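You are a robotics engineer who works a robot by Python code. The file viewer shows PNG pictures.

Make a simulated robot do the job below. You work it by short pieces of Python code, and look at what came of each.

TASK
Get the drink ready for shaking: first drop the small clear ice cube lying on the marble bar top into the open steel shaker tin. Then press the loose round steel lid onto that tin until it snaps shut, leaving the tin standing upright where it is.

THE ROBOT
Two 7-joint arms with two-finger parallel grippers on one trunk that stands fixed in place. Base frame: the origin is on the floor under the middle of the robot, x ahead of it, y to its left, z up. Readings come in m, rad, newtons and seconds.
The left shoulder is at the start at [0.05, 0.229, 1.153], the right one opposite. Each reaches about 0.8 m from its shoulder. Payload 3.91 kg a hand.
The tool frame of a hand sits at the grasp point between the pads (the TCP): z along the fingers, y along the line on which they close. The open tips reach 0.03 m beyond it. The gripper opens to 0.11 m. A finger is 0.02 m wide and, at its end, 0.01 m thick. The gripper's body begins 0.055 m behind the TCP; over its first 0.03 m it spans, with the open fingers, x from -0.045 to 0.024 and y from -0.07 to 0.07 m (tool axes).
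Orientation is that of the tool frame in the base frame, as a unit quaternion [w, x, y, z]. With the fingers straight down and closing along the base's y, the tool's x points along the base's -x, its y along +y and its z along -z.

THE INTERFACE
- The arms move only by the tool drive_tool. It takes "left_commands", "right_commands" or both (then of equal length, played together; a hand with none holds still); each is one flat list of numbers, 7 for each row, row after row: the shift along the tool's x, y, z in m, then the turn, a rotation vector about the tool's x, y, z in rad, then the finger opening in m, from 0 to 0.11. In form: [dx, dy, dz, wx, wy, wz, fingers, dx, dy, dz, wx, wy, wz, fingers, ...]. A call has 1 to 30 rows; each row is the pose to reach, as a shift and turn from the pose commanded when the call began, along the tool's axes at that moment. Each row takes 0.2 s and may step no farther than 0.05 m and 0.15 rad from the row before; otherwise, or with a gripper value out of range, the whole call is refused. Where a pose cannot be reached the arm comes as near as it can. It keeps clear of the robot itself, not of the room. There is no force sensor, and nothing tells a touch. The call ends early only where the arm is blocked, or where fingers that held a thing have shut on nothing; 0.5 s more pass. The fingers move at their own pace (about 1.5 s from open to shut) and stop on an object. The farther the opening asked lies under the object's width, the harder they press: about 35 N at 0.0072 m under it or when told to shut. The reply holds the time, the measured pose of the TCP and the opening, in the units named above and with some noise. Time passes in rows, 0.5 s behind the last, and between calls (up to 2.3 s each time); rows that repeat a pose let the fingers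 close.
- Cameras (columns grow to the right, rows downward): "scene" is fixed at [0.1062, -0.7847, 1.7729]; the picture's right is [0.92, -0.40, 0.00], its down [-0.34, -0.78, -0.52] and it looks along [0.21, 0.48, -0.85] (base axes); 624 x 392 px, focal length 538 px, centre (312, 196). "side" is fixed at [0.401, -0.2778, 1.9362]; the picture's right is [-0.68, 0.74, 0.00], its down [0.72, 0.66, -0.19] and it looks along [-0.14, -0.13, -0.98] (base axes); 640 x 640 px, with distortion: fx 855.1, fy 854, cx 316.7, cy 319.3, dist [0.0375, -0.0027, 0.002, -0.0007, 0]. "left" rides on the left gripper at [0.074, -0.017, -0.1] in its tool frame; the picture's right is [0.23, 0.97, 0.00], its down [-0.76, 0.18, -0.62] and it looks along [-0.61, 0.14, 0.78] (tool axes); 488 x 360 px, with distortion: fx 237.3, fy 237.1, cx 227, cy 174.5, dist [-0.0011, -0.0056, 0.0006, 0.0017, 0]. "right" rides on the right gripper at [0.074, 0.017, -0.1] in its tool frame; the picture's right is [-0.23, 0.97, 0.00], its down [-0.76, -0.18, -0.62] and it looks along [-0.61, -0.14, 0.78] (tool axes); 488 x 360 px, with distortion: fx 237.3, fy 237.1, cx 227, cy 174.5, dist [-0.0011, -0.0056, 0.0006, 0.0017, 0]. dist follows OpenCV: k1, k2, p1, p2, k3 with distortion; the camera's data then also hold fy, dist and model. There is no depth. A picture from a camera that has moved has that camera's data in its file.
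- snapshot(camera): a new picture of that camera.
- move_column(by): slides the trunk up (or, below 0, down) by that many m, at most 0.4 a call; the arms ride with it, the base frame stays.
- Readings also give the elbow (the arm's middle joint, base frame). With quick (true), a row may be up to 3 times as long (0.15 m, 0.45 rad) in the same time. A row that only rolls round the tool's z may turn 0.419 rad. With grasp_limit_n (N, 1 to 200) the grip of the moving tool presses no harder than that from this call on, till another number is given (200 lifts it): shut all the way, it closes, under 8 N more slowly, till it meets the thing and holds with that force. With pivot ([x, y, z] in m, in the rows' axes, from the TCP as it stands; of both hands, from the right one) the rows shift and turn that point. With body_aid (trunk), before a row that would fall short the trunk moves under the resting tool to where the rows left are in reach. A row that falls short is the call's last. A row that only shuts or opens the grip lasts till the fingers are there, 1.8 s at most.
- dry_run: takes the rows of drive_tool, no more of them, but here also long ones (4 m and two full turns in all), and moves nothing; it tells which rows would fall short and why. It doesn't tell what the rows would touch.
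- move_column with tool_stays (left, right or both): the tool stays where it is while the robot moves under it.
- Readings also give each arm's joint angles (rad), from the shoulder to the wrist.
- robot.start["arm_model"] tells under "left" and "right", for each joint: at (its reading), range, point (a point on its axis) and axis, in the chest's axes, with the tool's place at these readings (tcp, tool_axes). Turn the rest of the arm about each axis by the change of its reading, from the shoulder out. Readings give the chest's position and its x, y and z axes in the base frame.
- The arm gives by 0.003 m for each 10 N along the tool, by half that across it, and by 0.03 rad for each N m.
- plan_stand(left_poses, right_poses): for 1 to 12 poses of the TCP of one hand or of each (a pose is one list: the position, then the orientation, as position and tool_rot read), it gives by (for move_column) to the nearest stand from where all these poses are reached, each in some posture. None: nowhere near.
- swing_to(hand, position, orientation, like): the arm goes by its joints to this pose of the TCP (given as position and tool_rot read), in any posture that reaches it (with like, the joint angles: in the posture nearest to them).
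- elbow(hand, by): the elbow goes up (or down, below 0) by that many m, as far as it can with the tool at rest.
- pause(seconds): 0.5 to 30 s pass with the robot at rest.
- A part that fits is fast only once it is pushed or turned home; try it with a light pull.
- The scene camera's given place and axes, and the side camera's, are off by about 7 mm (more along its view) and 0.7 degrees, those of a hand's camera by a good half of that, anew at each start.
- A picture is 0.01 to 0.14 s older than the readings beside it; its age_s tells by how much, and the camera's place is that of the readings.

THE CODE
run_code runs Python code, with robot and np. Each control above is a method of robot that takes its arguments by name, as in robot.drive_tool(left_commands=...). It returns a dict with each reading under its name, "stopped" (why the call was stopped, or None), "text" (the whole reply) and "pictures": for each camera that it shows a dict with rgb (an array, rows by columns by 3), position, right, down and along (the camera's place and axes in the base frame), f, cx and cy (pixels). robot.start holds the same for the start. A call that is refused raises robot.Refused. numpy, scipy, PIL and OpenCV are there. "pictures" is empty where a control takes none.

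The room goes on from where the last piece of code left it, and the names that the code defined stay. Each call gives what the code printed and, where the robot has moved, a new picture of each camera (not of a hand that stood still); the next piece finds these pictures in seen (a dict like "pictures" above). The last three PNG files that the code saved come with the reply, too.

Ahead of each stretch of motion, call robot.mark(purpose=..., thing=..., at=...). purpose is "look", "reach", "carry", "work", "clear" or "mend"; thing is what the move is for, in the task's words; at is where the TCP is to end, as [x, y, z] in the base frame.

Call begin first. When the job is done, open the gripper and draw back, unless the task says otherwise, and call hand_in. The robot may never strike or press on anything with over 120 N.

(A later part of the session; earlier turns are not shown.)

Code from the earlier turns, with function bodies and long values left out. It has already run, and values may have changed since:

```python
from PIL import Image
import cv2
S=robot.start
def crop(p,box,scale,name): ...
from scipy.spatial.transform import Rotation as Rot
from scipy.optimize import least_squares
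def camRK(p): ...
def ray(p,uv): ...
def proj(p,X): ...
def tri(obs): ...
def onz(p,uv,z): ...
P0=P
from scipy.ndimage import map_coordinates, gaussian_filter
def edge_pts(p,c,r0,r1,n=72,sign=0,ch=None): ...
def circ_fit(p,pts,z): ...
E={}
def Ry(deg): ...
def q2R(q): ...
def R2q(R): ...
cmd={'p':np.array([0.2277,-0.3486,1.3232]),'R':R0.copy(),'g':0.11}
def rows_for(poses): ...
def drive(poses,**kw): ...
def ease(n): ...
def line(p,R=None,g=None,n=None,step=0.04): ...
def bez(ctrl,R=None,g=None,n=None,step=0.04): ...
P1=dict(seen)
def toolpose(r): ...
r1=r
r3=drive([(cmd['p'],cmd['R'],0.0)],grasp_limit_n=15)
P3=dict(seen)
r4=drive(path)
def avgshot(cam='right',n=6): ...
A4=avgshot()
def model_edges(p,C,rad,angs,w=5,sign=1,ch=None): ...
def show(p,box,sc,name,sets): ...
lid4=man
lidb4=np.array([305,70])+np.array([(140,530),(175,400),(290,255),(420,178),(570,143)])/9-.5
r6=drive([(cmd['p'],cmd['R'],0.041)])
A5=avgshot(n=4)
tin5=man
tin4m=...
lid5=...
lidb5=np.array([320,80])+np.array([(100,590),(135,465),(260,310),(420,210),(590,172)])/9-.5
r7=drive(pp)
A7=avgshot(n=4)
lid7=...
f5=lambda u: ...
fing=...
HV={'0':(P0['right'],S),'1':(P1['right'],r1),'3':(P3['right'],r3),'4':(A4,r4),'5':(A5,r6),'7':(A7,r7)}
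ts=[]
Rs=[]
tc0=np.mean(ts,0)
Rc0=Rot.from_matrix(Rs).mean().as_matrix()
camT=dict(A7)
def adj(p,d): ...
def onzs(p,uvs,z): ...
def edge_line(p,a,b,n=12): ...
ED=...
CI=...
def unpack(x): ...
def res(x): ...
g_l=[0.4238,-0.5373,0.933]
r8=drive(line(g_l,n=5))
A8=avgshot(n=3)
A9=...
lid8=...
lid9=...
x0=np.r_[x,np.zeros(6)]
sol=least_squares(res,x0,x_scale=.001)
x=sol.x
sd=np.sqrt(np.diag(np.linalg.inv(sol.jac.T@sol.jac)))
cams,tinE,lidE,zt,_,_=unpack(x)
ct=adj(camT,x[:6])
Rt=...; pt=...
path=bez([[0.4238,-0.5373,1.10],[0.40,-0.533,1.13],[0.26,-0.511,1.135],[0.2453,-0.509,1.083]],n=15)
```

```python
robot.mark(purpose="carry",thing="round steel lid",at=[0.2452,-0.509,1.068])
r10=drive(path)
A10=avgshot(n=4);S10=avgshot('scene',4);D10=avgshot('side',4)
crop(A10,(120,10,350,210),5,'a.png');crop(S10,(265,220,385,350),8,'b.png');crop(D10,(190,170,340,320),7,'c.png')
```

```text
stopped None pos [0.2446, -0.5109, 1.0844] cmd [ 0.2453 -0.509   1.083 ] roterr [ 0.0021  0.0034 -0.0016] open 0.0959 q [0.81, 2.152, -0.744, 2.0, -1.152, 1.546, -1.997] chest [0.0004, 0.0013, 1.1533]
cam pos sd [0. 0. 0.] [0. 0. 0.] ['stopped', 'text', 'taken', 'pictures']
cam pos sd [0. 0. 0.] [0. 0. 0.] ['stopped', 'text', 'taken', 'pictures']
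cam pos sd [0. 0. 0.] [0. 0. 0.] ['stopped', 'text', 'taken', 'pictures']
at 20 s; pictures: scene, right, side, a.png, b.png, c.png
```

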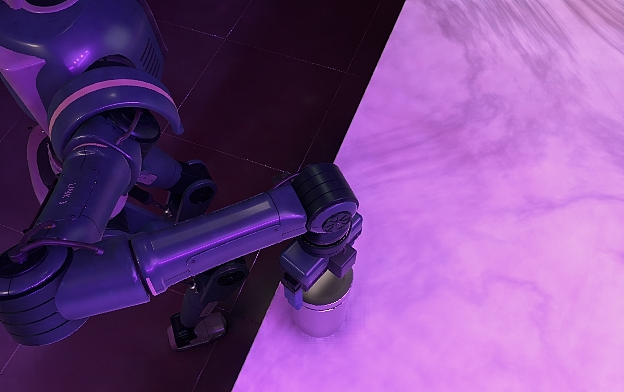

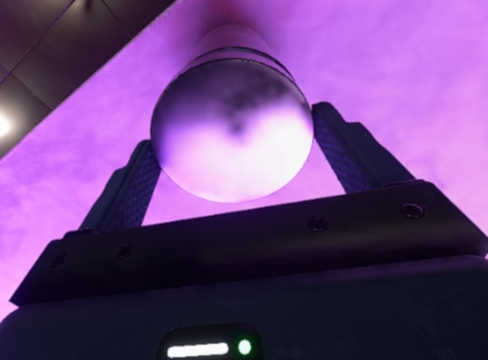

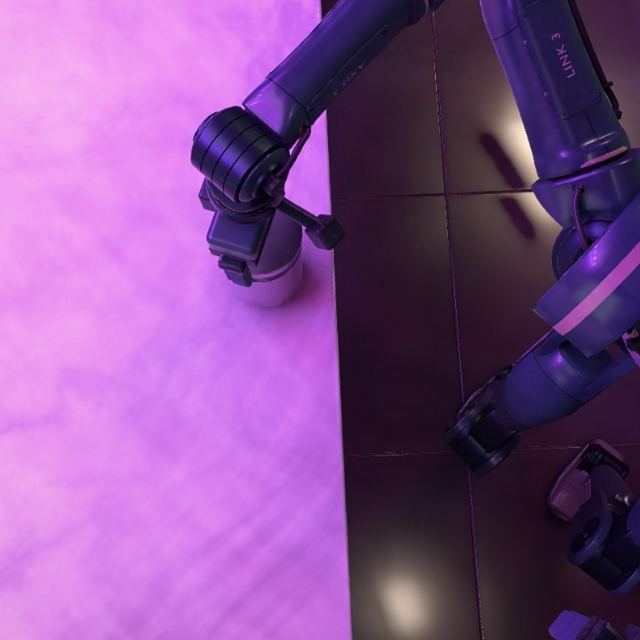

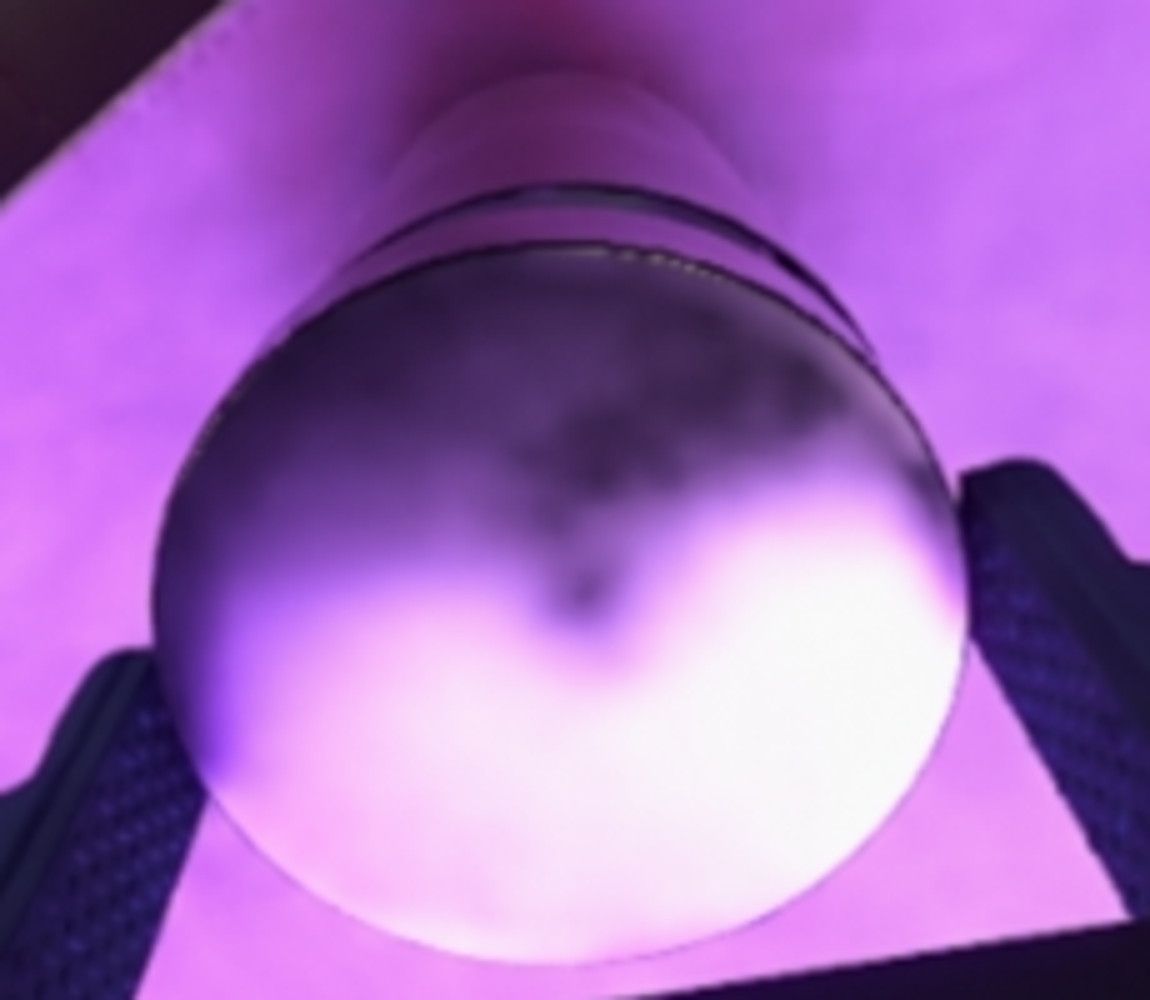

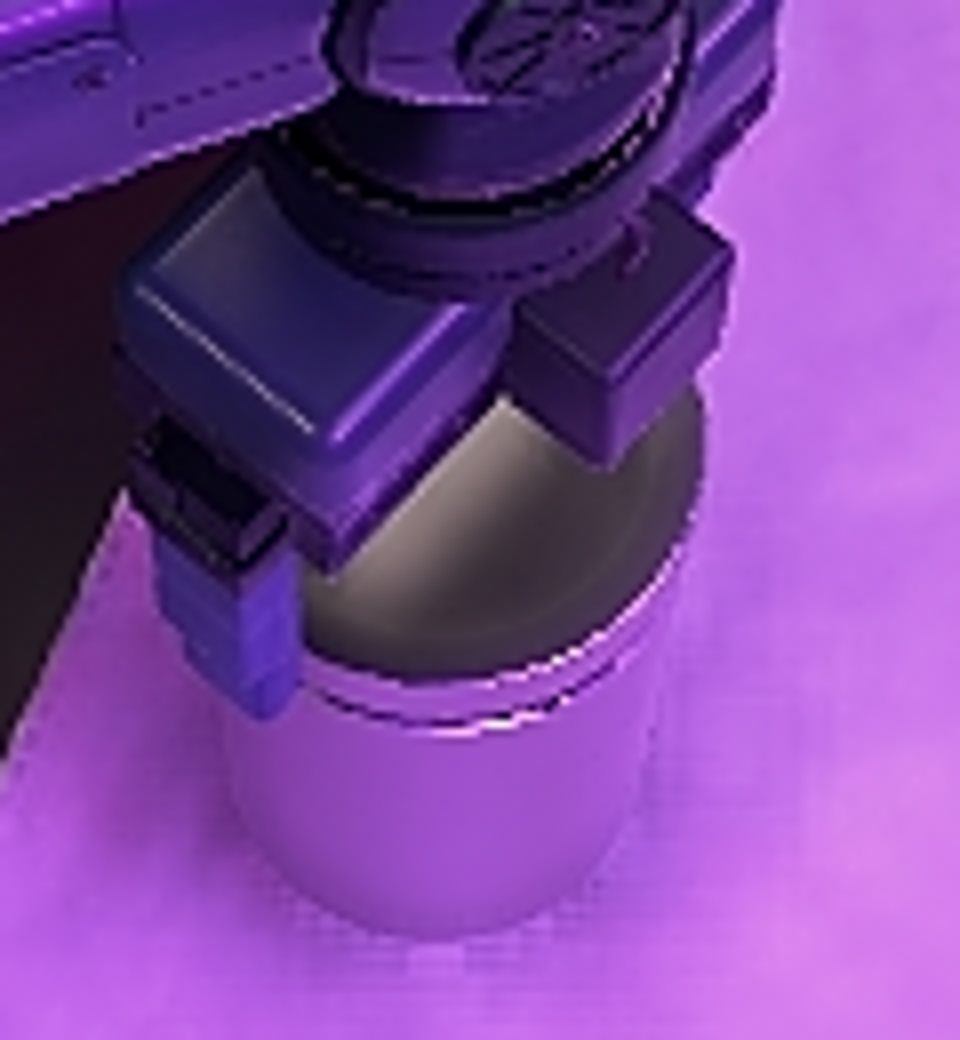

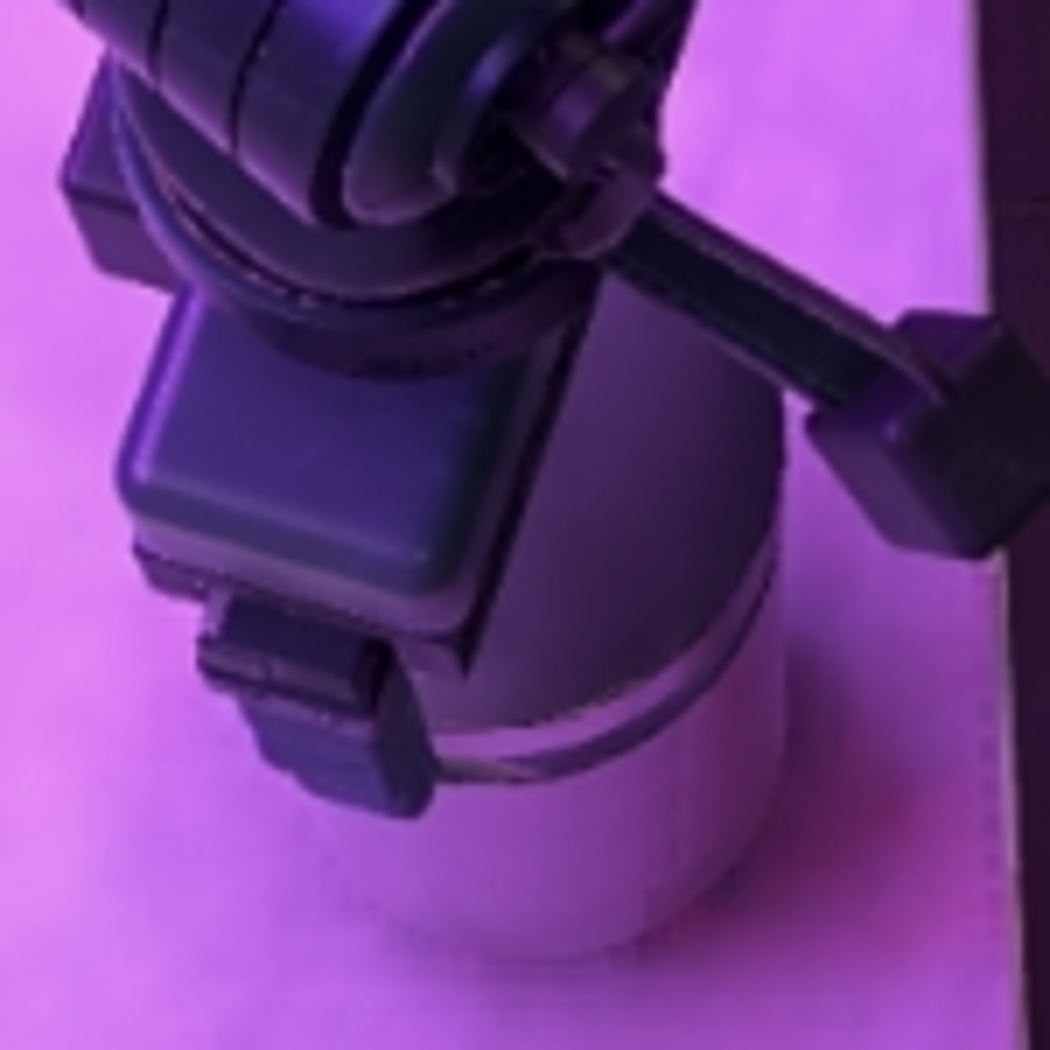

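```python
ls=np.array([265,220])+np.array([(320,660),(390,680),(460,685),(540,668),(600,637),(660,580),(695,520),(708,450)])/8-.5
ts_=np.array([265,220])+np.array([(320,705),(390,727),(460,733),(530,718),(590,688)])/8-.5
ld=np.array([190,170])+np.array([(440,735),(520,728),(600,703),(680,657),(745,585),(778,510),(785,420)])/7-.5
td=np.array([190,170])+np.array([(450,782),(520,783),(600,765),(680,715),(740,650),(775,575)])/7-.5
th=np.array([120,10])+np.array([(350,262),(420,215),(500,189),(570,182),(660,192),(750,228),(820,282),(870,345)])/5-.5
lbh=np.array([120,10])+np.array([(400,236),(480,210),(560,203),(650,212),(740,245),(810,292)])/5-.5
def rr_(c,pts,q): 
    X,s=onzs(c,pts,q[2]);return np.linalg.norm(X[:,:2]-q[:2],axis=1)-q[3]
print('tin resid',rr_(cams['scene'],ts_,tinE),rr_(cams['side'],td,tinE))
s2=least_squares(lambda q:np.r_[rr_(cams['scene'],ls,q),rr_(cams['side'],ld,q),(q[3]-.0474)]*1000,[.245,-.51,1.065,.047],x_scale=.001)
print('lid',s2.x,'off',s2.x[:2]-tinE[:2],s2.fun)
pt,Rt=toolpose(r10)
for zz in (0.047,0.049,0.051):
    s3=least_squares(lambda q:rr_(ct,th,[*q,zz,.0454+(zz-.049)*.3])*1000,[0,0],x_scale=.001);print(zz,'tin in tool',s3.x,pt+Rt@np.r_[s3.x,zz])
s4=least_squares(lambda q:rr_(ct,lbh,[-.0009,q[0],q[1],.0476])*1000,[0,.035],x_scale=.001);print('lid bottom',s4.x)
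print('lid by FK',pt+Rt@np.array([-.0008,0,.0195]))
```

```text
tin resid [0.0015 0.0008 0.0009 0.0005 0.0004] [-0.0002  0.      0.0005  0.0003  0.0008  0.0011]
lid [ 0.2436 -0.5105  1.0675  0.0473] off [-0.0016 -0.0011] [ 0.4595 -0.0708 -0.0211 -0.1527 -0.2111 -0.1804  0.1989  0.0497  0.4933
 -0.2064 -0.4765  0.0066  0.3007  0.2196 -0.4648 -0.0556]
0.047 tin in tool [0.0019 0.0021] [ 0.2456 -0.5082  1.0374]
0.049 tin in tool [0.001 0.002] [ 0.2458 -0.5091  1.0354]
0.051 tin in tool [0.0001 0.0018] [ 0.246  -0.51    1.0334]
lid bottom [-0.0004  0.0383]
lid by FK [ 0.2449 -0.5116  1.0649]
at 20 s; pictures: none, as the robot has not moved
```

```python
A11=avgshot(n=3)
def tcp_from_cam(p):
    R=camRK(p)[0];Rt=R.T@Rc0;return p['position']-Rt@tc0,Rot.from_matrix(Rt@Ry(-65).T).as_rotvec()
for n,p in [('1',P1['right']),('3',P3['right']),('4',A4),('5',A5),('7',A7),('8',A8),('9',A9),('10',A10),('11',A11)]: print(n,*tcp_from_cam(p))
for p in (A10,A11):
    q=dict(ct);q['rgb']=p['rgb']
    e=model_edges(q,[.001,.002,.049],.0454,np.arange(-30,65,4),w=1.5,ch=2)
    print(len(e),least_squares(lambda q:rr_(ct,e[:,:2],[*q,.049,.0454])*1000,[0,0],x_scale=.001,loss='soft_l1',f_scale=.3).x)
show(A11,(160,25,310,105),7,'a.png',[(e[:,:2],(0,255,0))])
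```

```text
cam pos sd [0. 0. 0.] [0. 0. 0.] ['stopped', 'text', 'taken', 'pictures']
1 [ 0.435  -0.3044  0.9902] [-0.     -0.0031 -0.0011]
3 [ 0.4367 -0.3053  0.9373] [ 0.0018 -0.0026  0.0003]
4 [ 0.2454 -0.5089  1.0853] [ 0.0001 -0.0034  0.0005]
5 [ 0.2457 -0.5066  1.0445] [ 0.0024 -0.0021 -0.001 ]
7 [ 0.4248 -0.5378  0.9809] [0.0037 0.002  0.0006]
8 [ 0.4232 -0.5377  0.933 ] [ 0.0026  0.0027 -0.002 ]
9 [ 0.4255 -0.5378  0.934 ] [ 0.004   0.0029 -0.0005]
10 [ 0.244  -0.5108  1.0841] [ 0.0039  0.0042 -0.0001]
11 [ 0.244  -0.5108  1.0841] [ 0.0039  0.0042 -0.0001]
24 [0.001  0.0019]
24 [0.001  0.0019]
at 20 s; pictures: a.png
```

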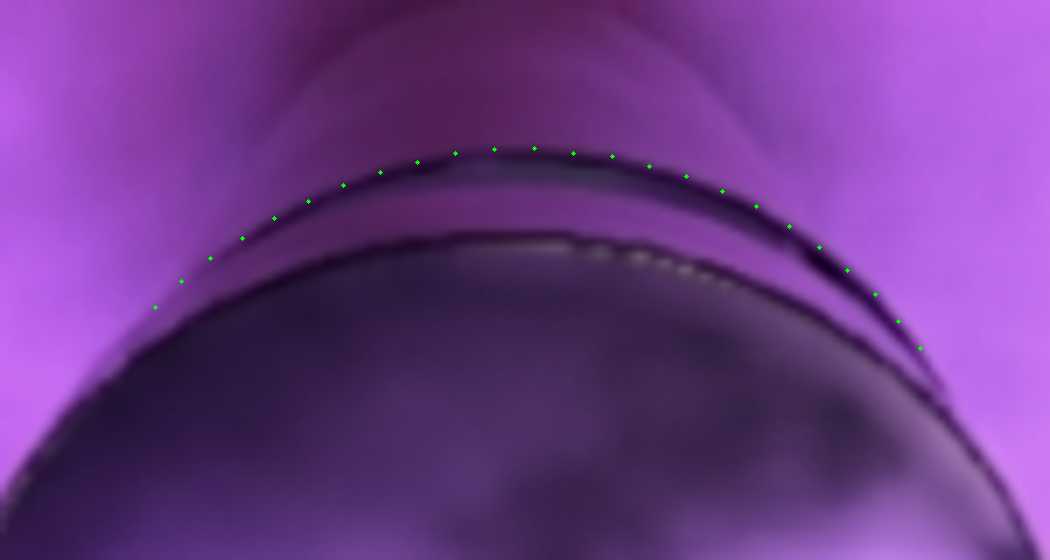

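```python
robot.mark(purpose="carry",thing="round steel lid",at=[0.2462,-0.5078,1.0745])
r12=drive(line([0.2462,-0.5078,1.0745],n=3))
A12=avgshot(n=4);S12=avgshot('scene',4);D12=avgshot('side',4)
print(tcp_from_cam(A12))
crop(A12,(160,25,310,105),7,'a.png');crop(S12,(265,220,385,350),8,'b.png');crop(D12,(190,170,340,320),7,'c.png')
```

```text
stopped None pos [0.246, -0.5086, 1.0753] cmd [ 0.2462 -0.5078  1.0745] roterr [ 0.0021  0.0034 -0.0016] open 0.0959 q [0.808, 2.145, -0.764, 2.014, -1.166, 1.522, -1.986] chest [0.0005, 0.0012, 1.1533]
cam pos sd [0. 0. 0.] [0. 0. 0.] ['stopped', 'text', 'taken', 'pictures']
cam pos sd [0. 0. 0.] [0. 0. 0.] ['stopped', 'text', 'taken', 'pictures']
cam pos sd [0. 0. 0.] [0. 0. 0.] ['stopped', 'text', 'taken', 'pictures']
(array([ 0.2458, -0.5083,  1.0737]), array([ 0.0045,  0.0023, -0.0008]))
at 21 s; pictures: scene, right, side, a.png, b.png, c.png
```

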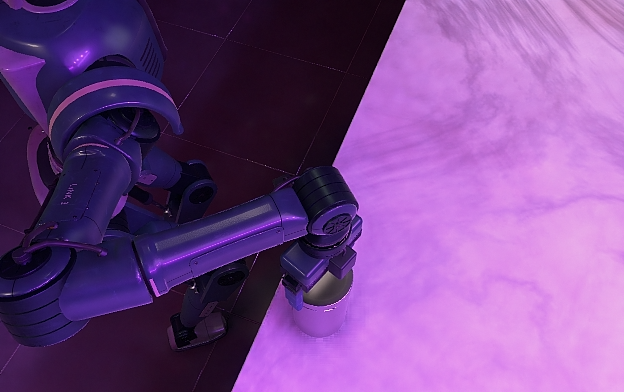

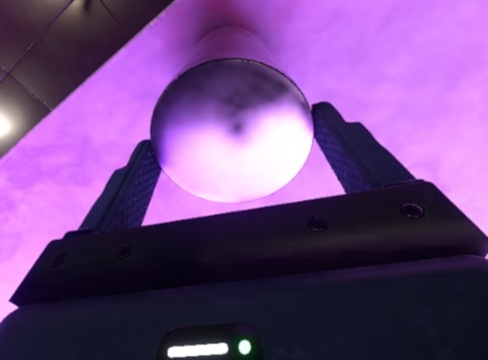

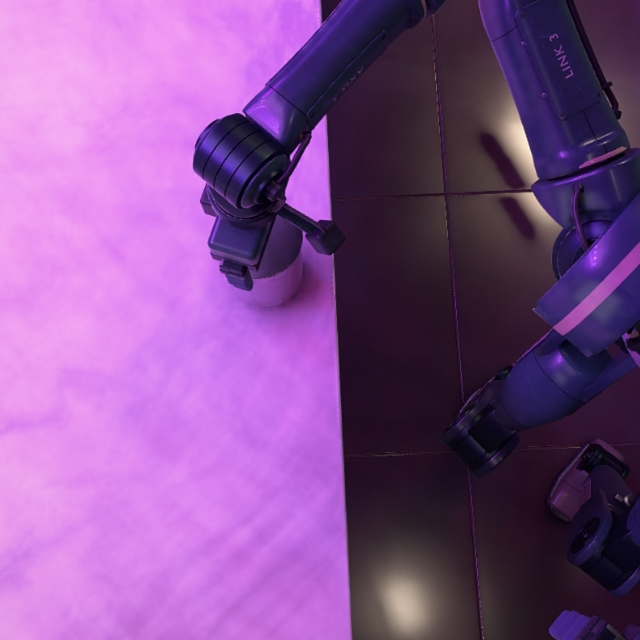

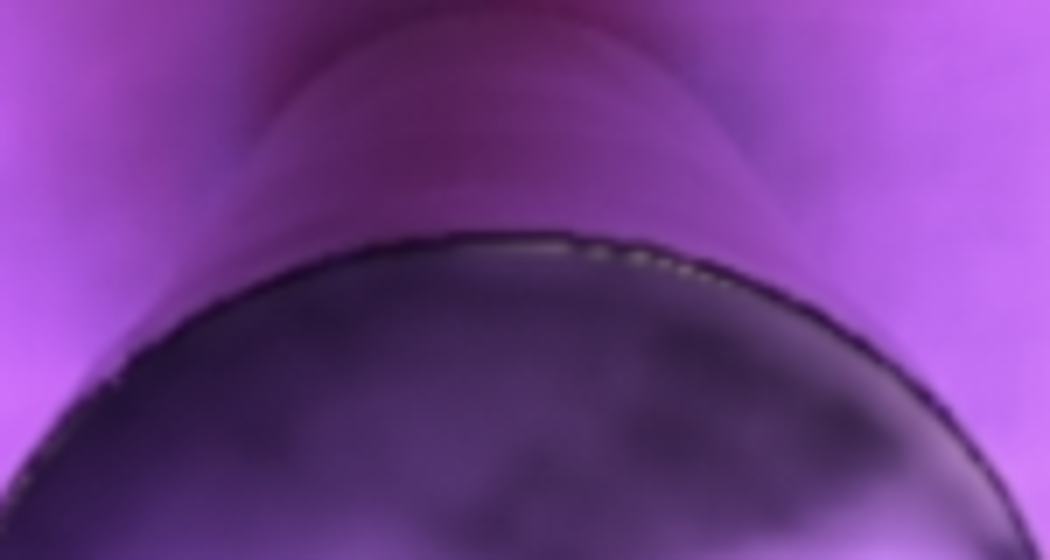

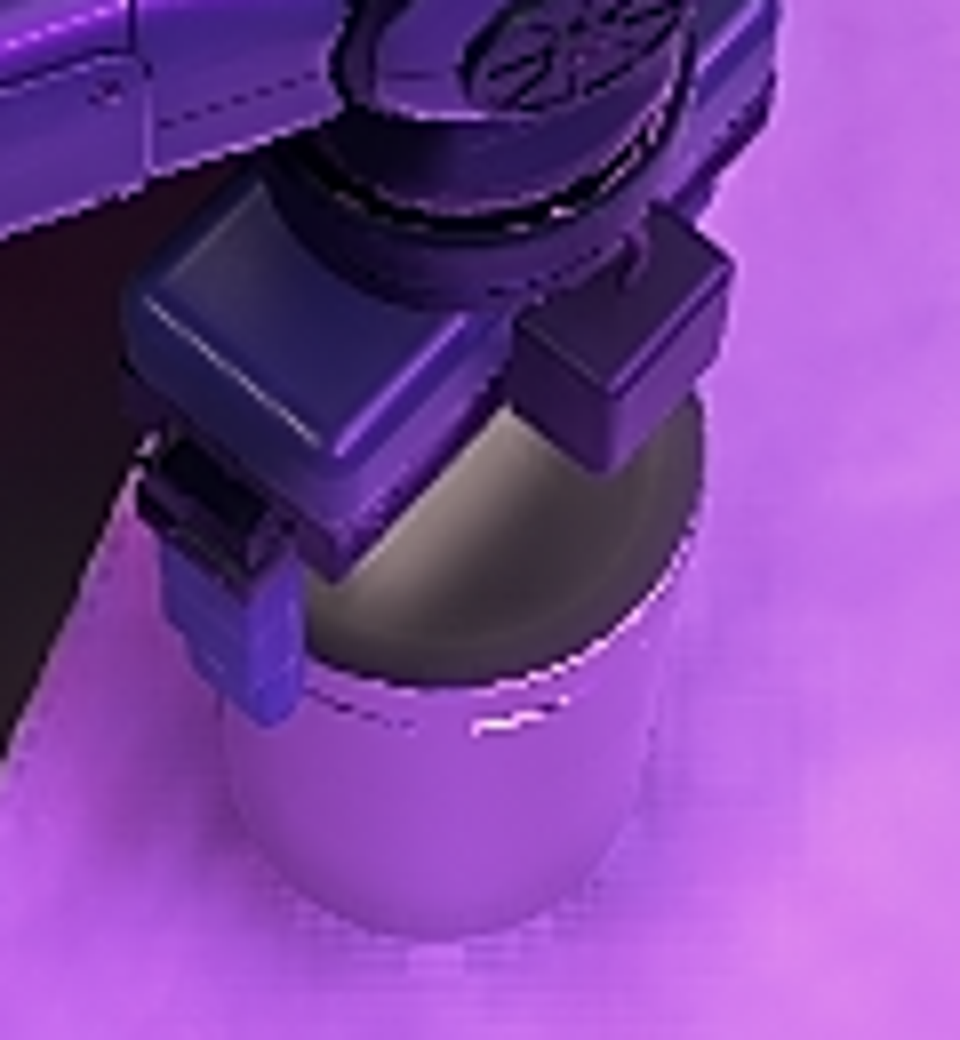

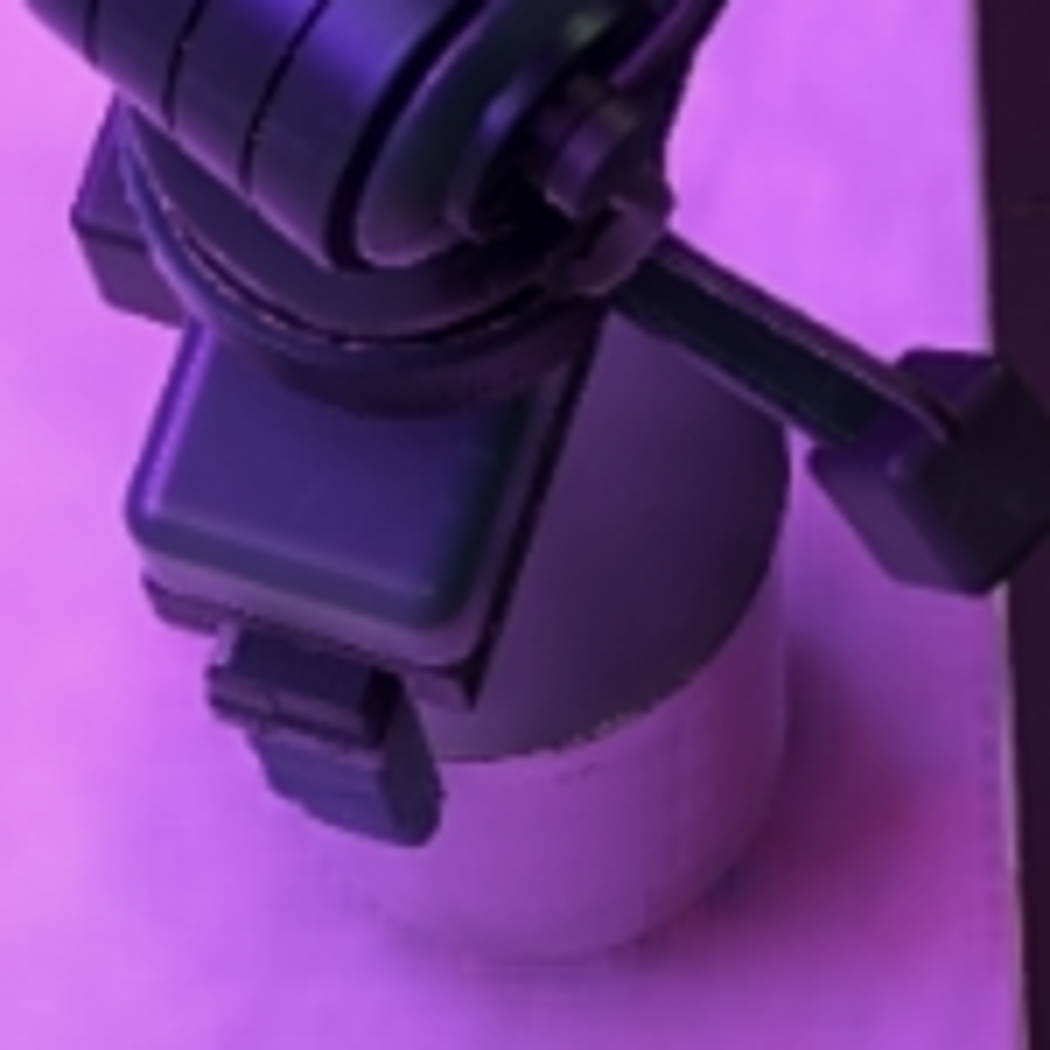

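```python
ls=np.array([265,220])+np.array([(320,662),(390,683),(460,688),(540,672),(600,641),(660,586),(695,526),(707,460)])/8-.5
ld=np.array([190,170])+np.array([(445,762),(520,755),(600,731),(680,686),(745,617),(780,540),(790,460)])/7-.5
s2=least_squares(lambda q:np.r_[rr_(cams['scene'],ls,q),rr_(cams['side'],ld,q),(q[3]-.0474)]*1000,[.245,-.51,1.065,.047],x_scale=.001)
print('lid',s2.x,'off',s2.x[:2]-tinE[:2])
tp=[0.2459,-0.5086,1.054]
robot.mark(purpose="work",thing="round steel lid",at=tp)
r13=drive([(np.array([tp[0],tp[1],z]),cmd['R'],cmd['g']) for z in (1.073,1.070,1.066,1.062,1.058,1.054)])
A13=avgshot(n=4);S13=avgshot('scene',4);D13=avgshot('side',4)
print(tcp_from_cam(A13))
crop(A13,(120,10,350,210),5,'a.png');crop(S13,(265,220,385,350),8,'b.png');crop(D13,(190,170,340,320),7,'c.png')
```

```text
lid [ 0.2449 -0.5088  1.0603  0.0474] off [-0.0003  0.0006]
stopped None pos [0.2446, -0.5053, 1.0624] cmd [ 0.2459 -0.5086  1.054 ] roterr [ 0.0008 -0.01    0.0056] open 0.0959 q [0.819, 2.147, -0.813, 2.037, -1.187, 1.471, -1.986] chest [-0.0013, 0.0017, 1.1535]
cam pos sd [0. 0. 0.] [0. 0. 0.] ['stopped', 'text', 'taken', 'pictures']
cam pos sd [0. 0. 0.] [0. 0. 0.] ['stopped', 'text', 'taken', 'pictures']
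cam pos sd [0. 0. 0.] [0. 0. 0.] ['stopped', 'text', 'taken', 'pictures']
(array([ 0.2449, -0.5064,  1.0631]), array([ 0.0024, -0.0086,  0.0048]))
at 23 s; pictures: scene, right, side, a.png, b.png, c.png
```

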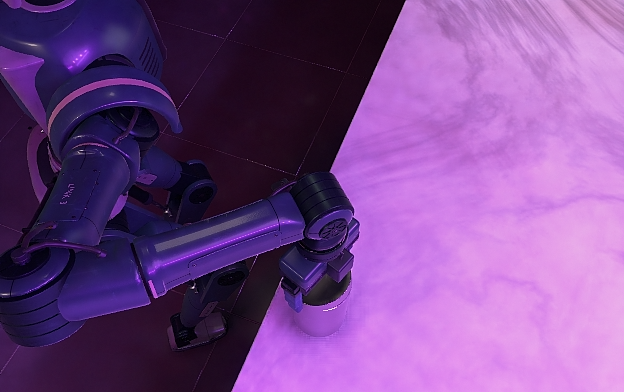

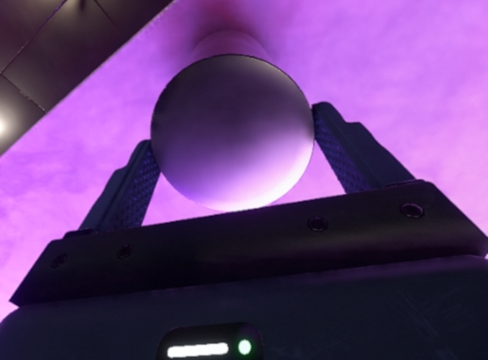

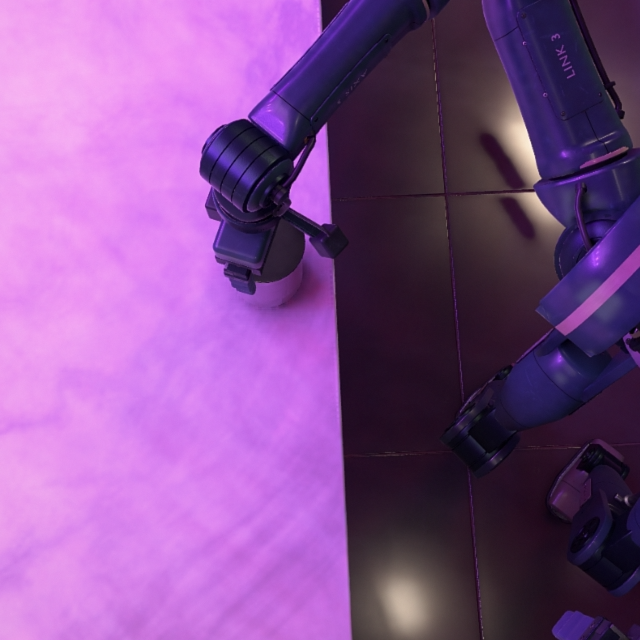

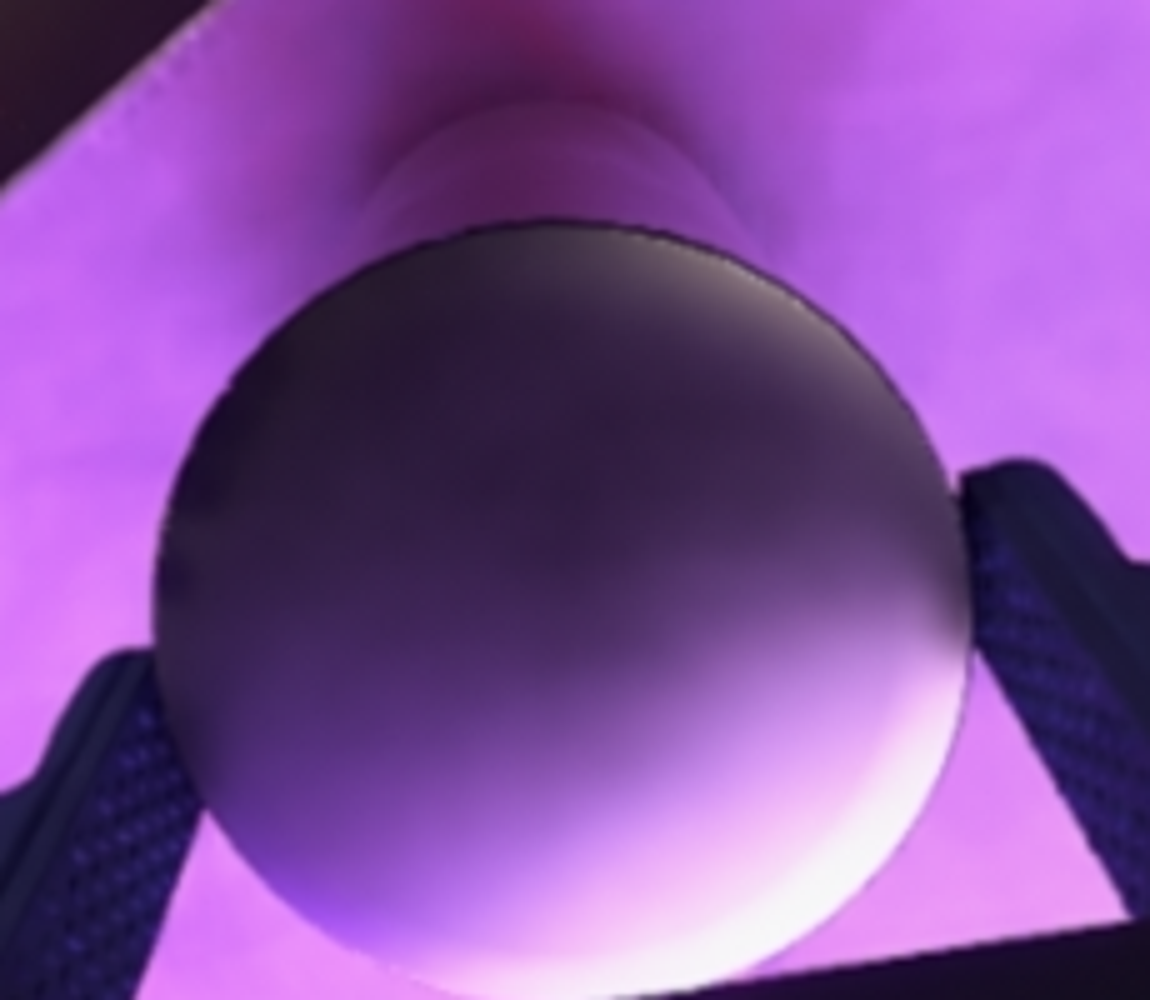

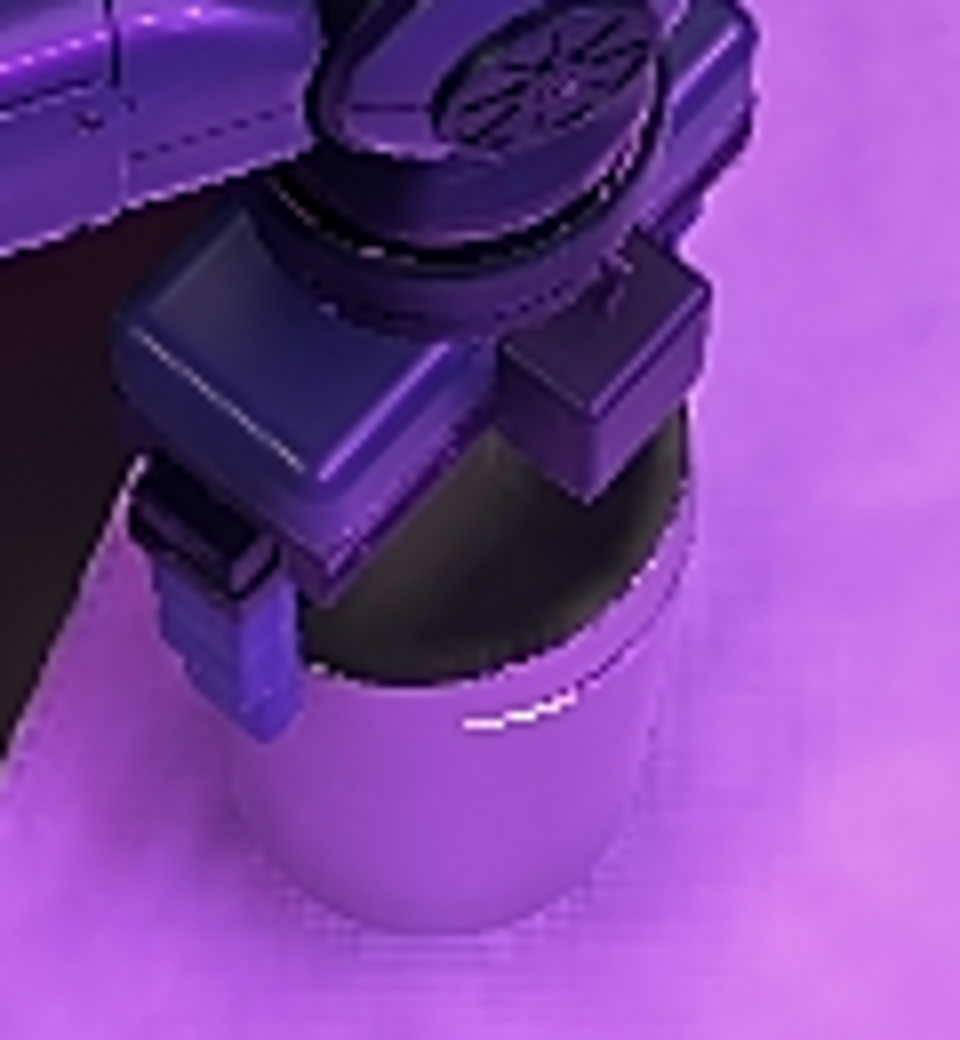

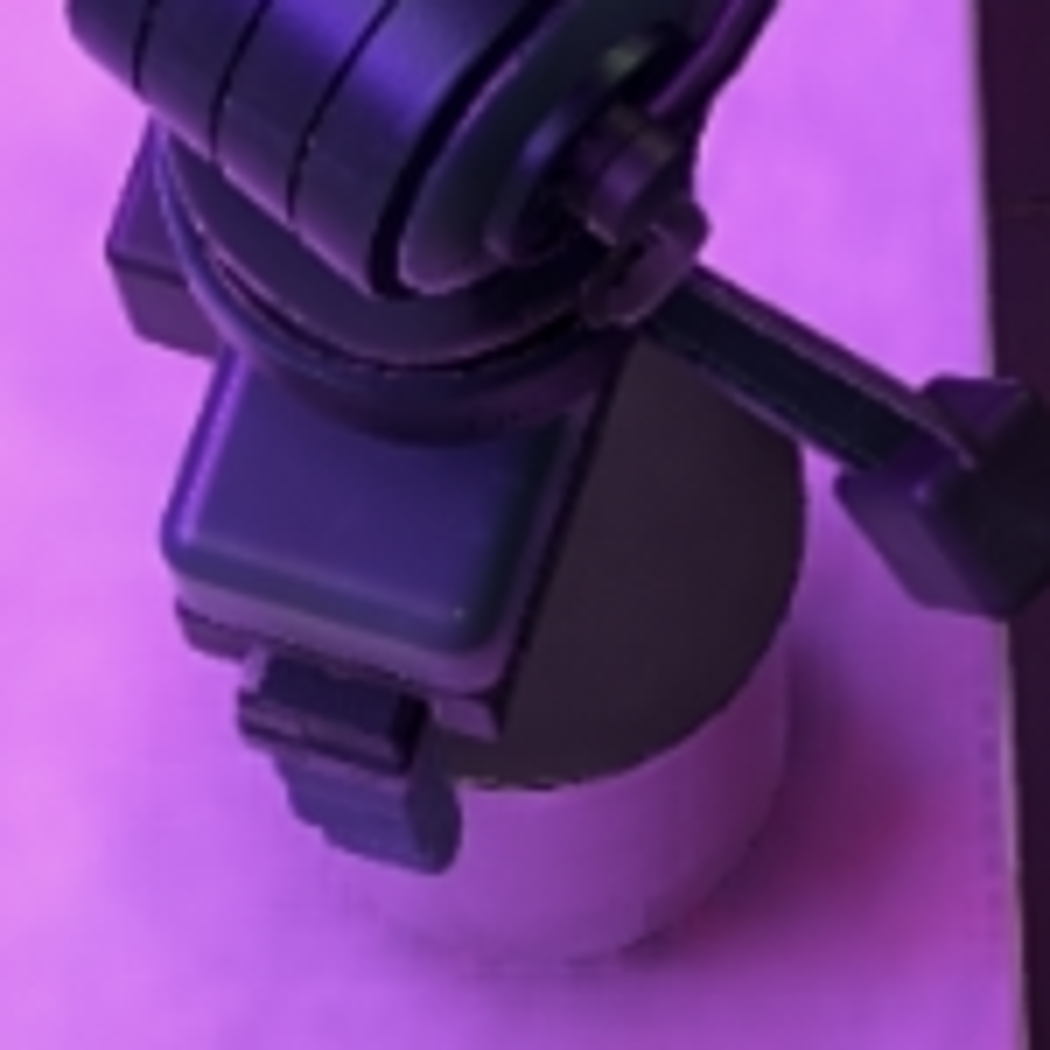

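```python
lid13=np.array([120,10])+np.array([(153,600),(172,490),(232,383),(330,287),(440,234),(550,218),(670,234),(790,293),(890,385),(950,490),(975,610),(955,745),(890,870),(790,955),(460,992),(350,950),(250,868)])/5-.5
def plane_res(c,pts,C,n,rad):
    o=[]
    for u in pts:
        a,v=ray(c,u);X=a+v*((C-a)@n)/(v@n);o.append(np.linalg.norm(X-C)-rad)
    return np.array(o)*1000
def nrm(a,b): n=np.array([a,b,1.]);return n/np.linalg.norm(n)
for nm,pts in(('9',lid9),('13',lid13)):
    for a0 in (-.15,0.05):
        s=least_squares(lambda q:plane_res(ct,pts,q[:3],nrm(q[3],0),.0474),[0,0,.02,a0],x_scale=.001);print(nm,s.x,s.cost)
ls=np.array([265,220])+np.array([(320,670),(380,686),(440,688),(510,672),(580,633),(640,577),(675,520),(692,450)])/8-.5
ld=np.array([190,170])+np.array([(460,786),(530,790),(610,772),(690,728),(755,660),(792,590),(806,510)])/7-.5
pt,Rt=toolpose(r13)
for a in(-.1,-.15,-.2):
    n=Rt@nrm(a,0)
    s=least_squares(lambda q:np.r_[plane_res(cams['scene'],ls,q,n,.0474),plane_res(cams['side'],ld,q,n,.0474)],[.245,-.51,1.05],x_scale=.001);print(a,s.x,s.cost,Rt.T@(s.x-pt))
def enh(p,box,sc):
    a=np.asarray(p['rgb'],float)[box[1]:box[3],box[0]:box[2]]
    g=a.mean(2);g=g-0.8*gaussian_filter(g,4);g=np.clip((g-np.median(g))*7+128,0,255)
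    return np.array(Image.fromarray(g.astype(np.uint8)).resize((a.shape[1]*sc,a.shape[0]*sc),Image.BICUBIC))
Image.fromarray(np.vstack([enh(p,(280,265,365,345),7) for p in (S12,S13)])).save('a.png')
Image.fromarray(np.vstack([enh(p,(220,240,320,320),7) for p in (D12,D13)])).save('b.png')
```

```text
9 [-0.001  -0.0002  0.0208 -0.0246] 0.4242491833785509
9 [-0.001  -0.0002  0.0208 -0.0246] 0.42424918337855494
13 [ 0.0006  0.0001  0.0182 -0.2171] 1.520940033291693
13 [ 0.0006  0.0001  0.0182 -0.2171] 1.520940033292112
-0.1 [ 0.244  -0.5053  1.0507] 2.57276334357663 [ 0.0003 -0.0006  0.0117]
-0.15 [ 0.244  -0.5056  1.0499] 1.2561601583487927 [ 0.     -0.0008  0.0125]
-0.2 [ 0.2439 -0.506   1.0488] 0.49504844209364335 [-0.0003 -0.001   0.0136]
at 23 s; pictures: a.png, b.png
```

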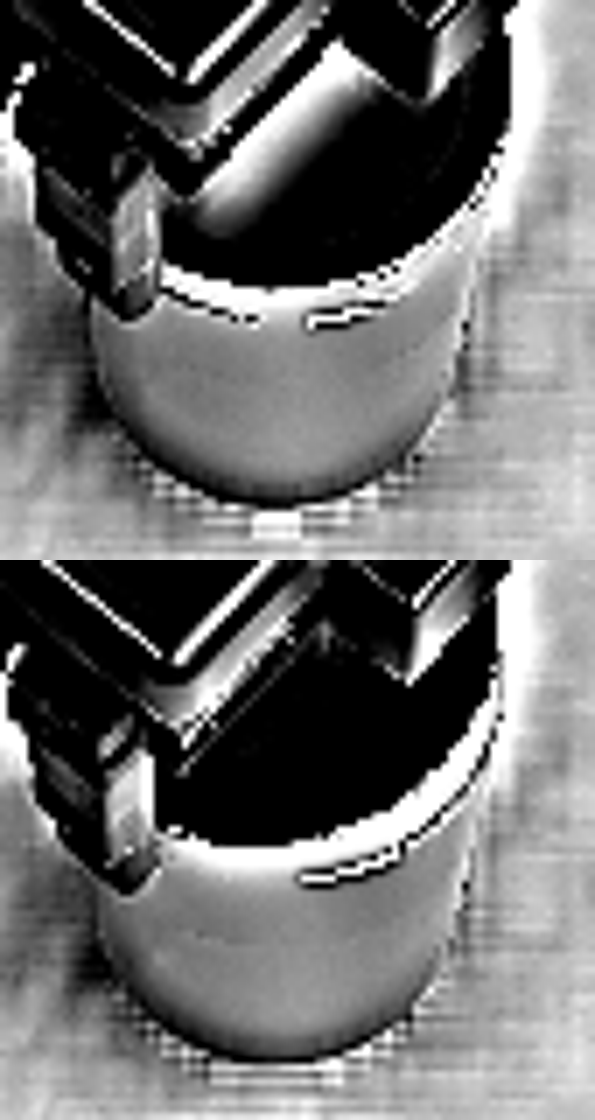

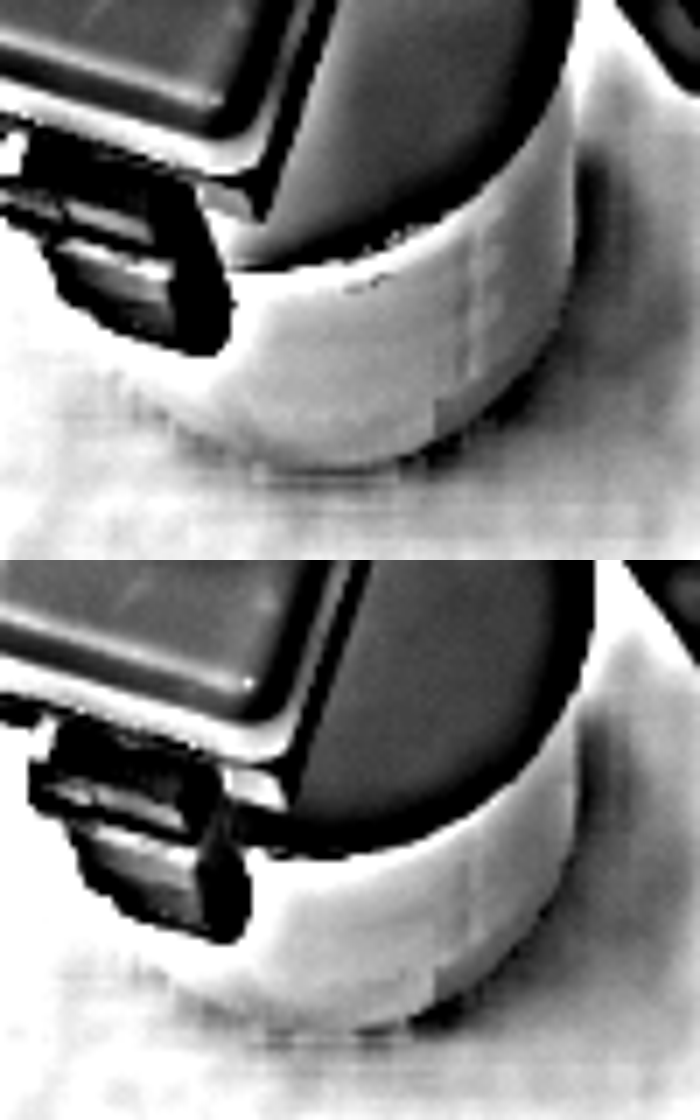

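```python
T0=0.2;Cb=np.array([-.0025,0,.0337])
pt,Rt=toolpose(r13);cb0=pt+Rt@Cb;zr=cb0[2]+.047*np.sin(T0);print(cb0,zr)
def lidpose(xy,zc,tilt):
    R=Ry(-65)@Rot.from_rotvec([0,T0-tilt,0]).as_matrix()
    return (np.r_[xy,zc]-R@Cb,R,0.08)
xyT=np.array([0.2470,-0.5102])
seq=[lidpose(cb0[:2]+[.0003,-.0012],cb0[2]-.002,T0)]
for s in (.2,.5,.8,1.):
    t=T0+(0.07-T0)*s
    seq.append(lidpose((cb0[:2]+[.0003,-.0012])*(1-s)+xyT*s,zr+.0005-.047*np.sin(t),t))
for p,_,_ in seq:print(p)
robot.mark(purpose="mend",thing="round steel lid",at=[float(v) for v in seq[-1][0]])
r14=drive(seq)
def look3():
    A=avgshot(n=4);Sx=avgshot('scene',4);D=avgshot('side',4)
    print(tcp_from_cam(A))
    crop(A,(120,10,350,220),5,'a.png');crop(Sx,(265,220,385,350),8,'b.png');crop(D,(190,170,340,320),7,'c.png');return A,Sx,D
A14,S14,D14=look3()
pt,Rt=toolpose(r14);print('lid bottom centre',pt+Rt@Cb)
```

```text
[ 0.246  -0.5075  1.0287] 1.0380480156441663
[ 0.2452 -0.5065  1.0604]
[ 0.2458 -0.5076  1.0642]
[ 0.2465 -0.5092  1.066 ]
[ 0.2473 -0.5108  1.0678]
[ 0.2478 -0.5119  1.069 ]
stopped None pos [0.2487, -0.5102, 1.0685] cmd [ 0.2478 -0.5119  1.069 ] roterr [-0.0002  0.003   0.0009] open 0.0956 q [0.787, 2.089, -0.777, 1.915, -1.091, 1.587, -2.044] chest [-0.0002, 0.001, 1.1535]
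cam pos sd [0. 0. 0.] [0. 0. 0.] ['stopped', 'text', 'taken', 'pictures']
cam pos sd [0. 0. 0.] [0. 0. 0.] ['stopped', 'text', 'taken', 'pictures']
cam pos sd [0. 0. 0.] [0. 0. 0.] ['stopped', 'text', 'taken', 'pictures']
(array([ 0.2474, -0.5129,  1.0683]), array([0.1192, 0.0589, 0.0041]))
lid bottom centre [ 0.2478 -0.5085  1.0348]
at 24 s; pictures: scene, right, side, a.png, b.png, c.png
```

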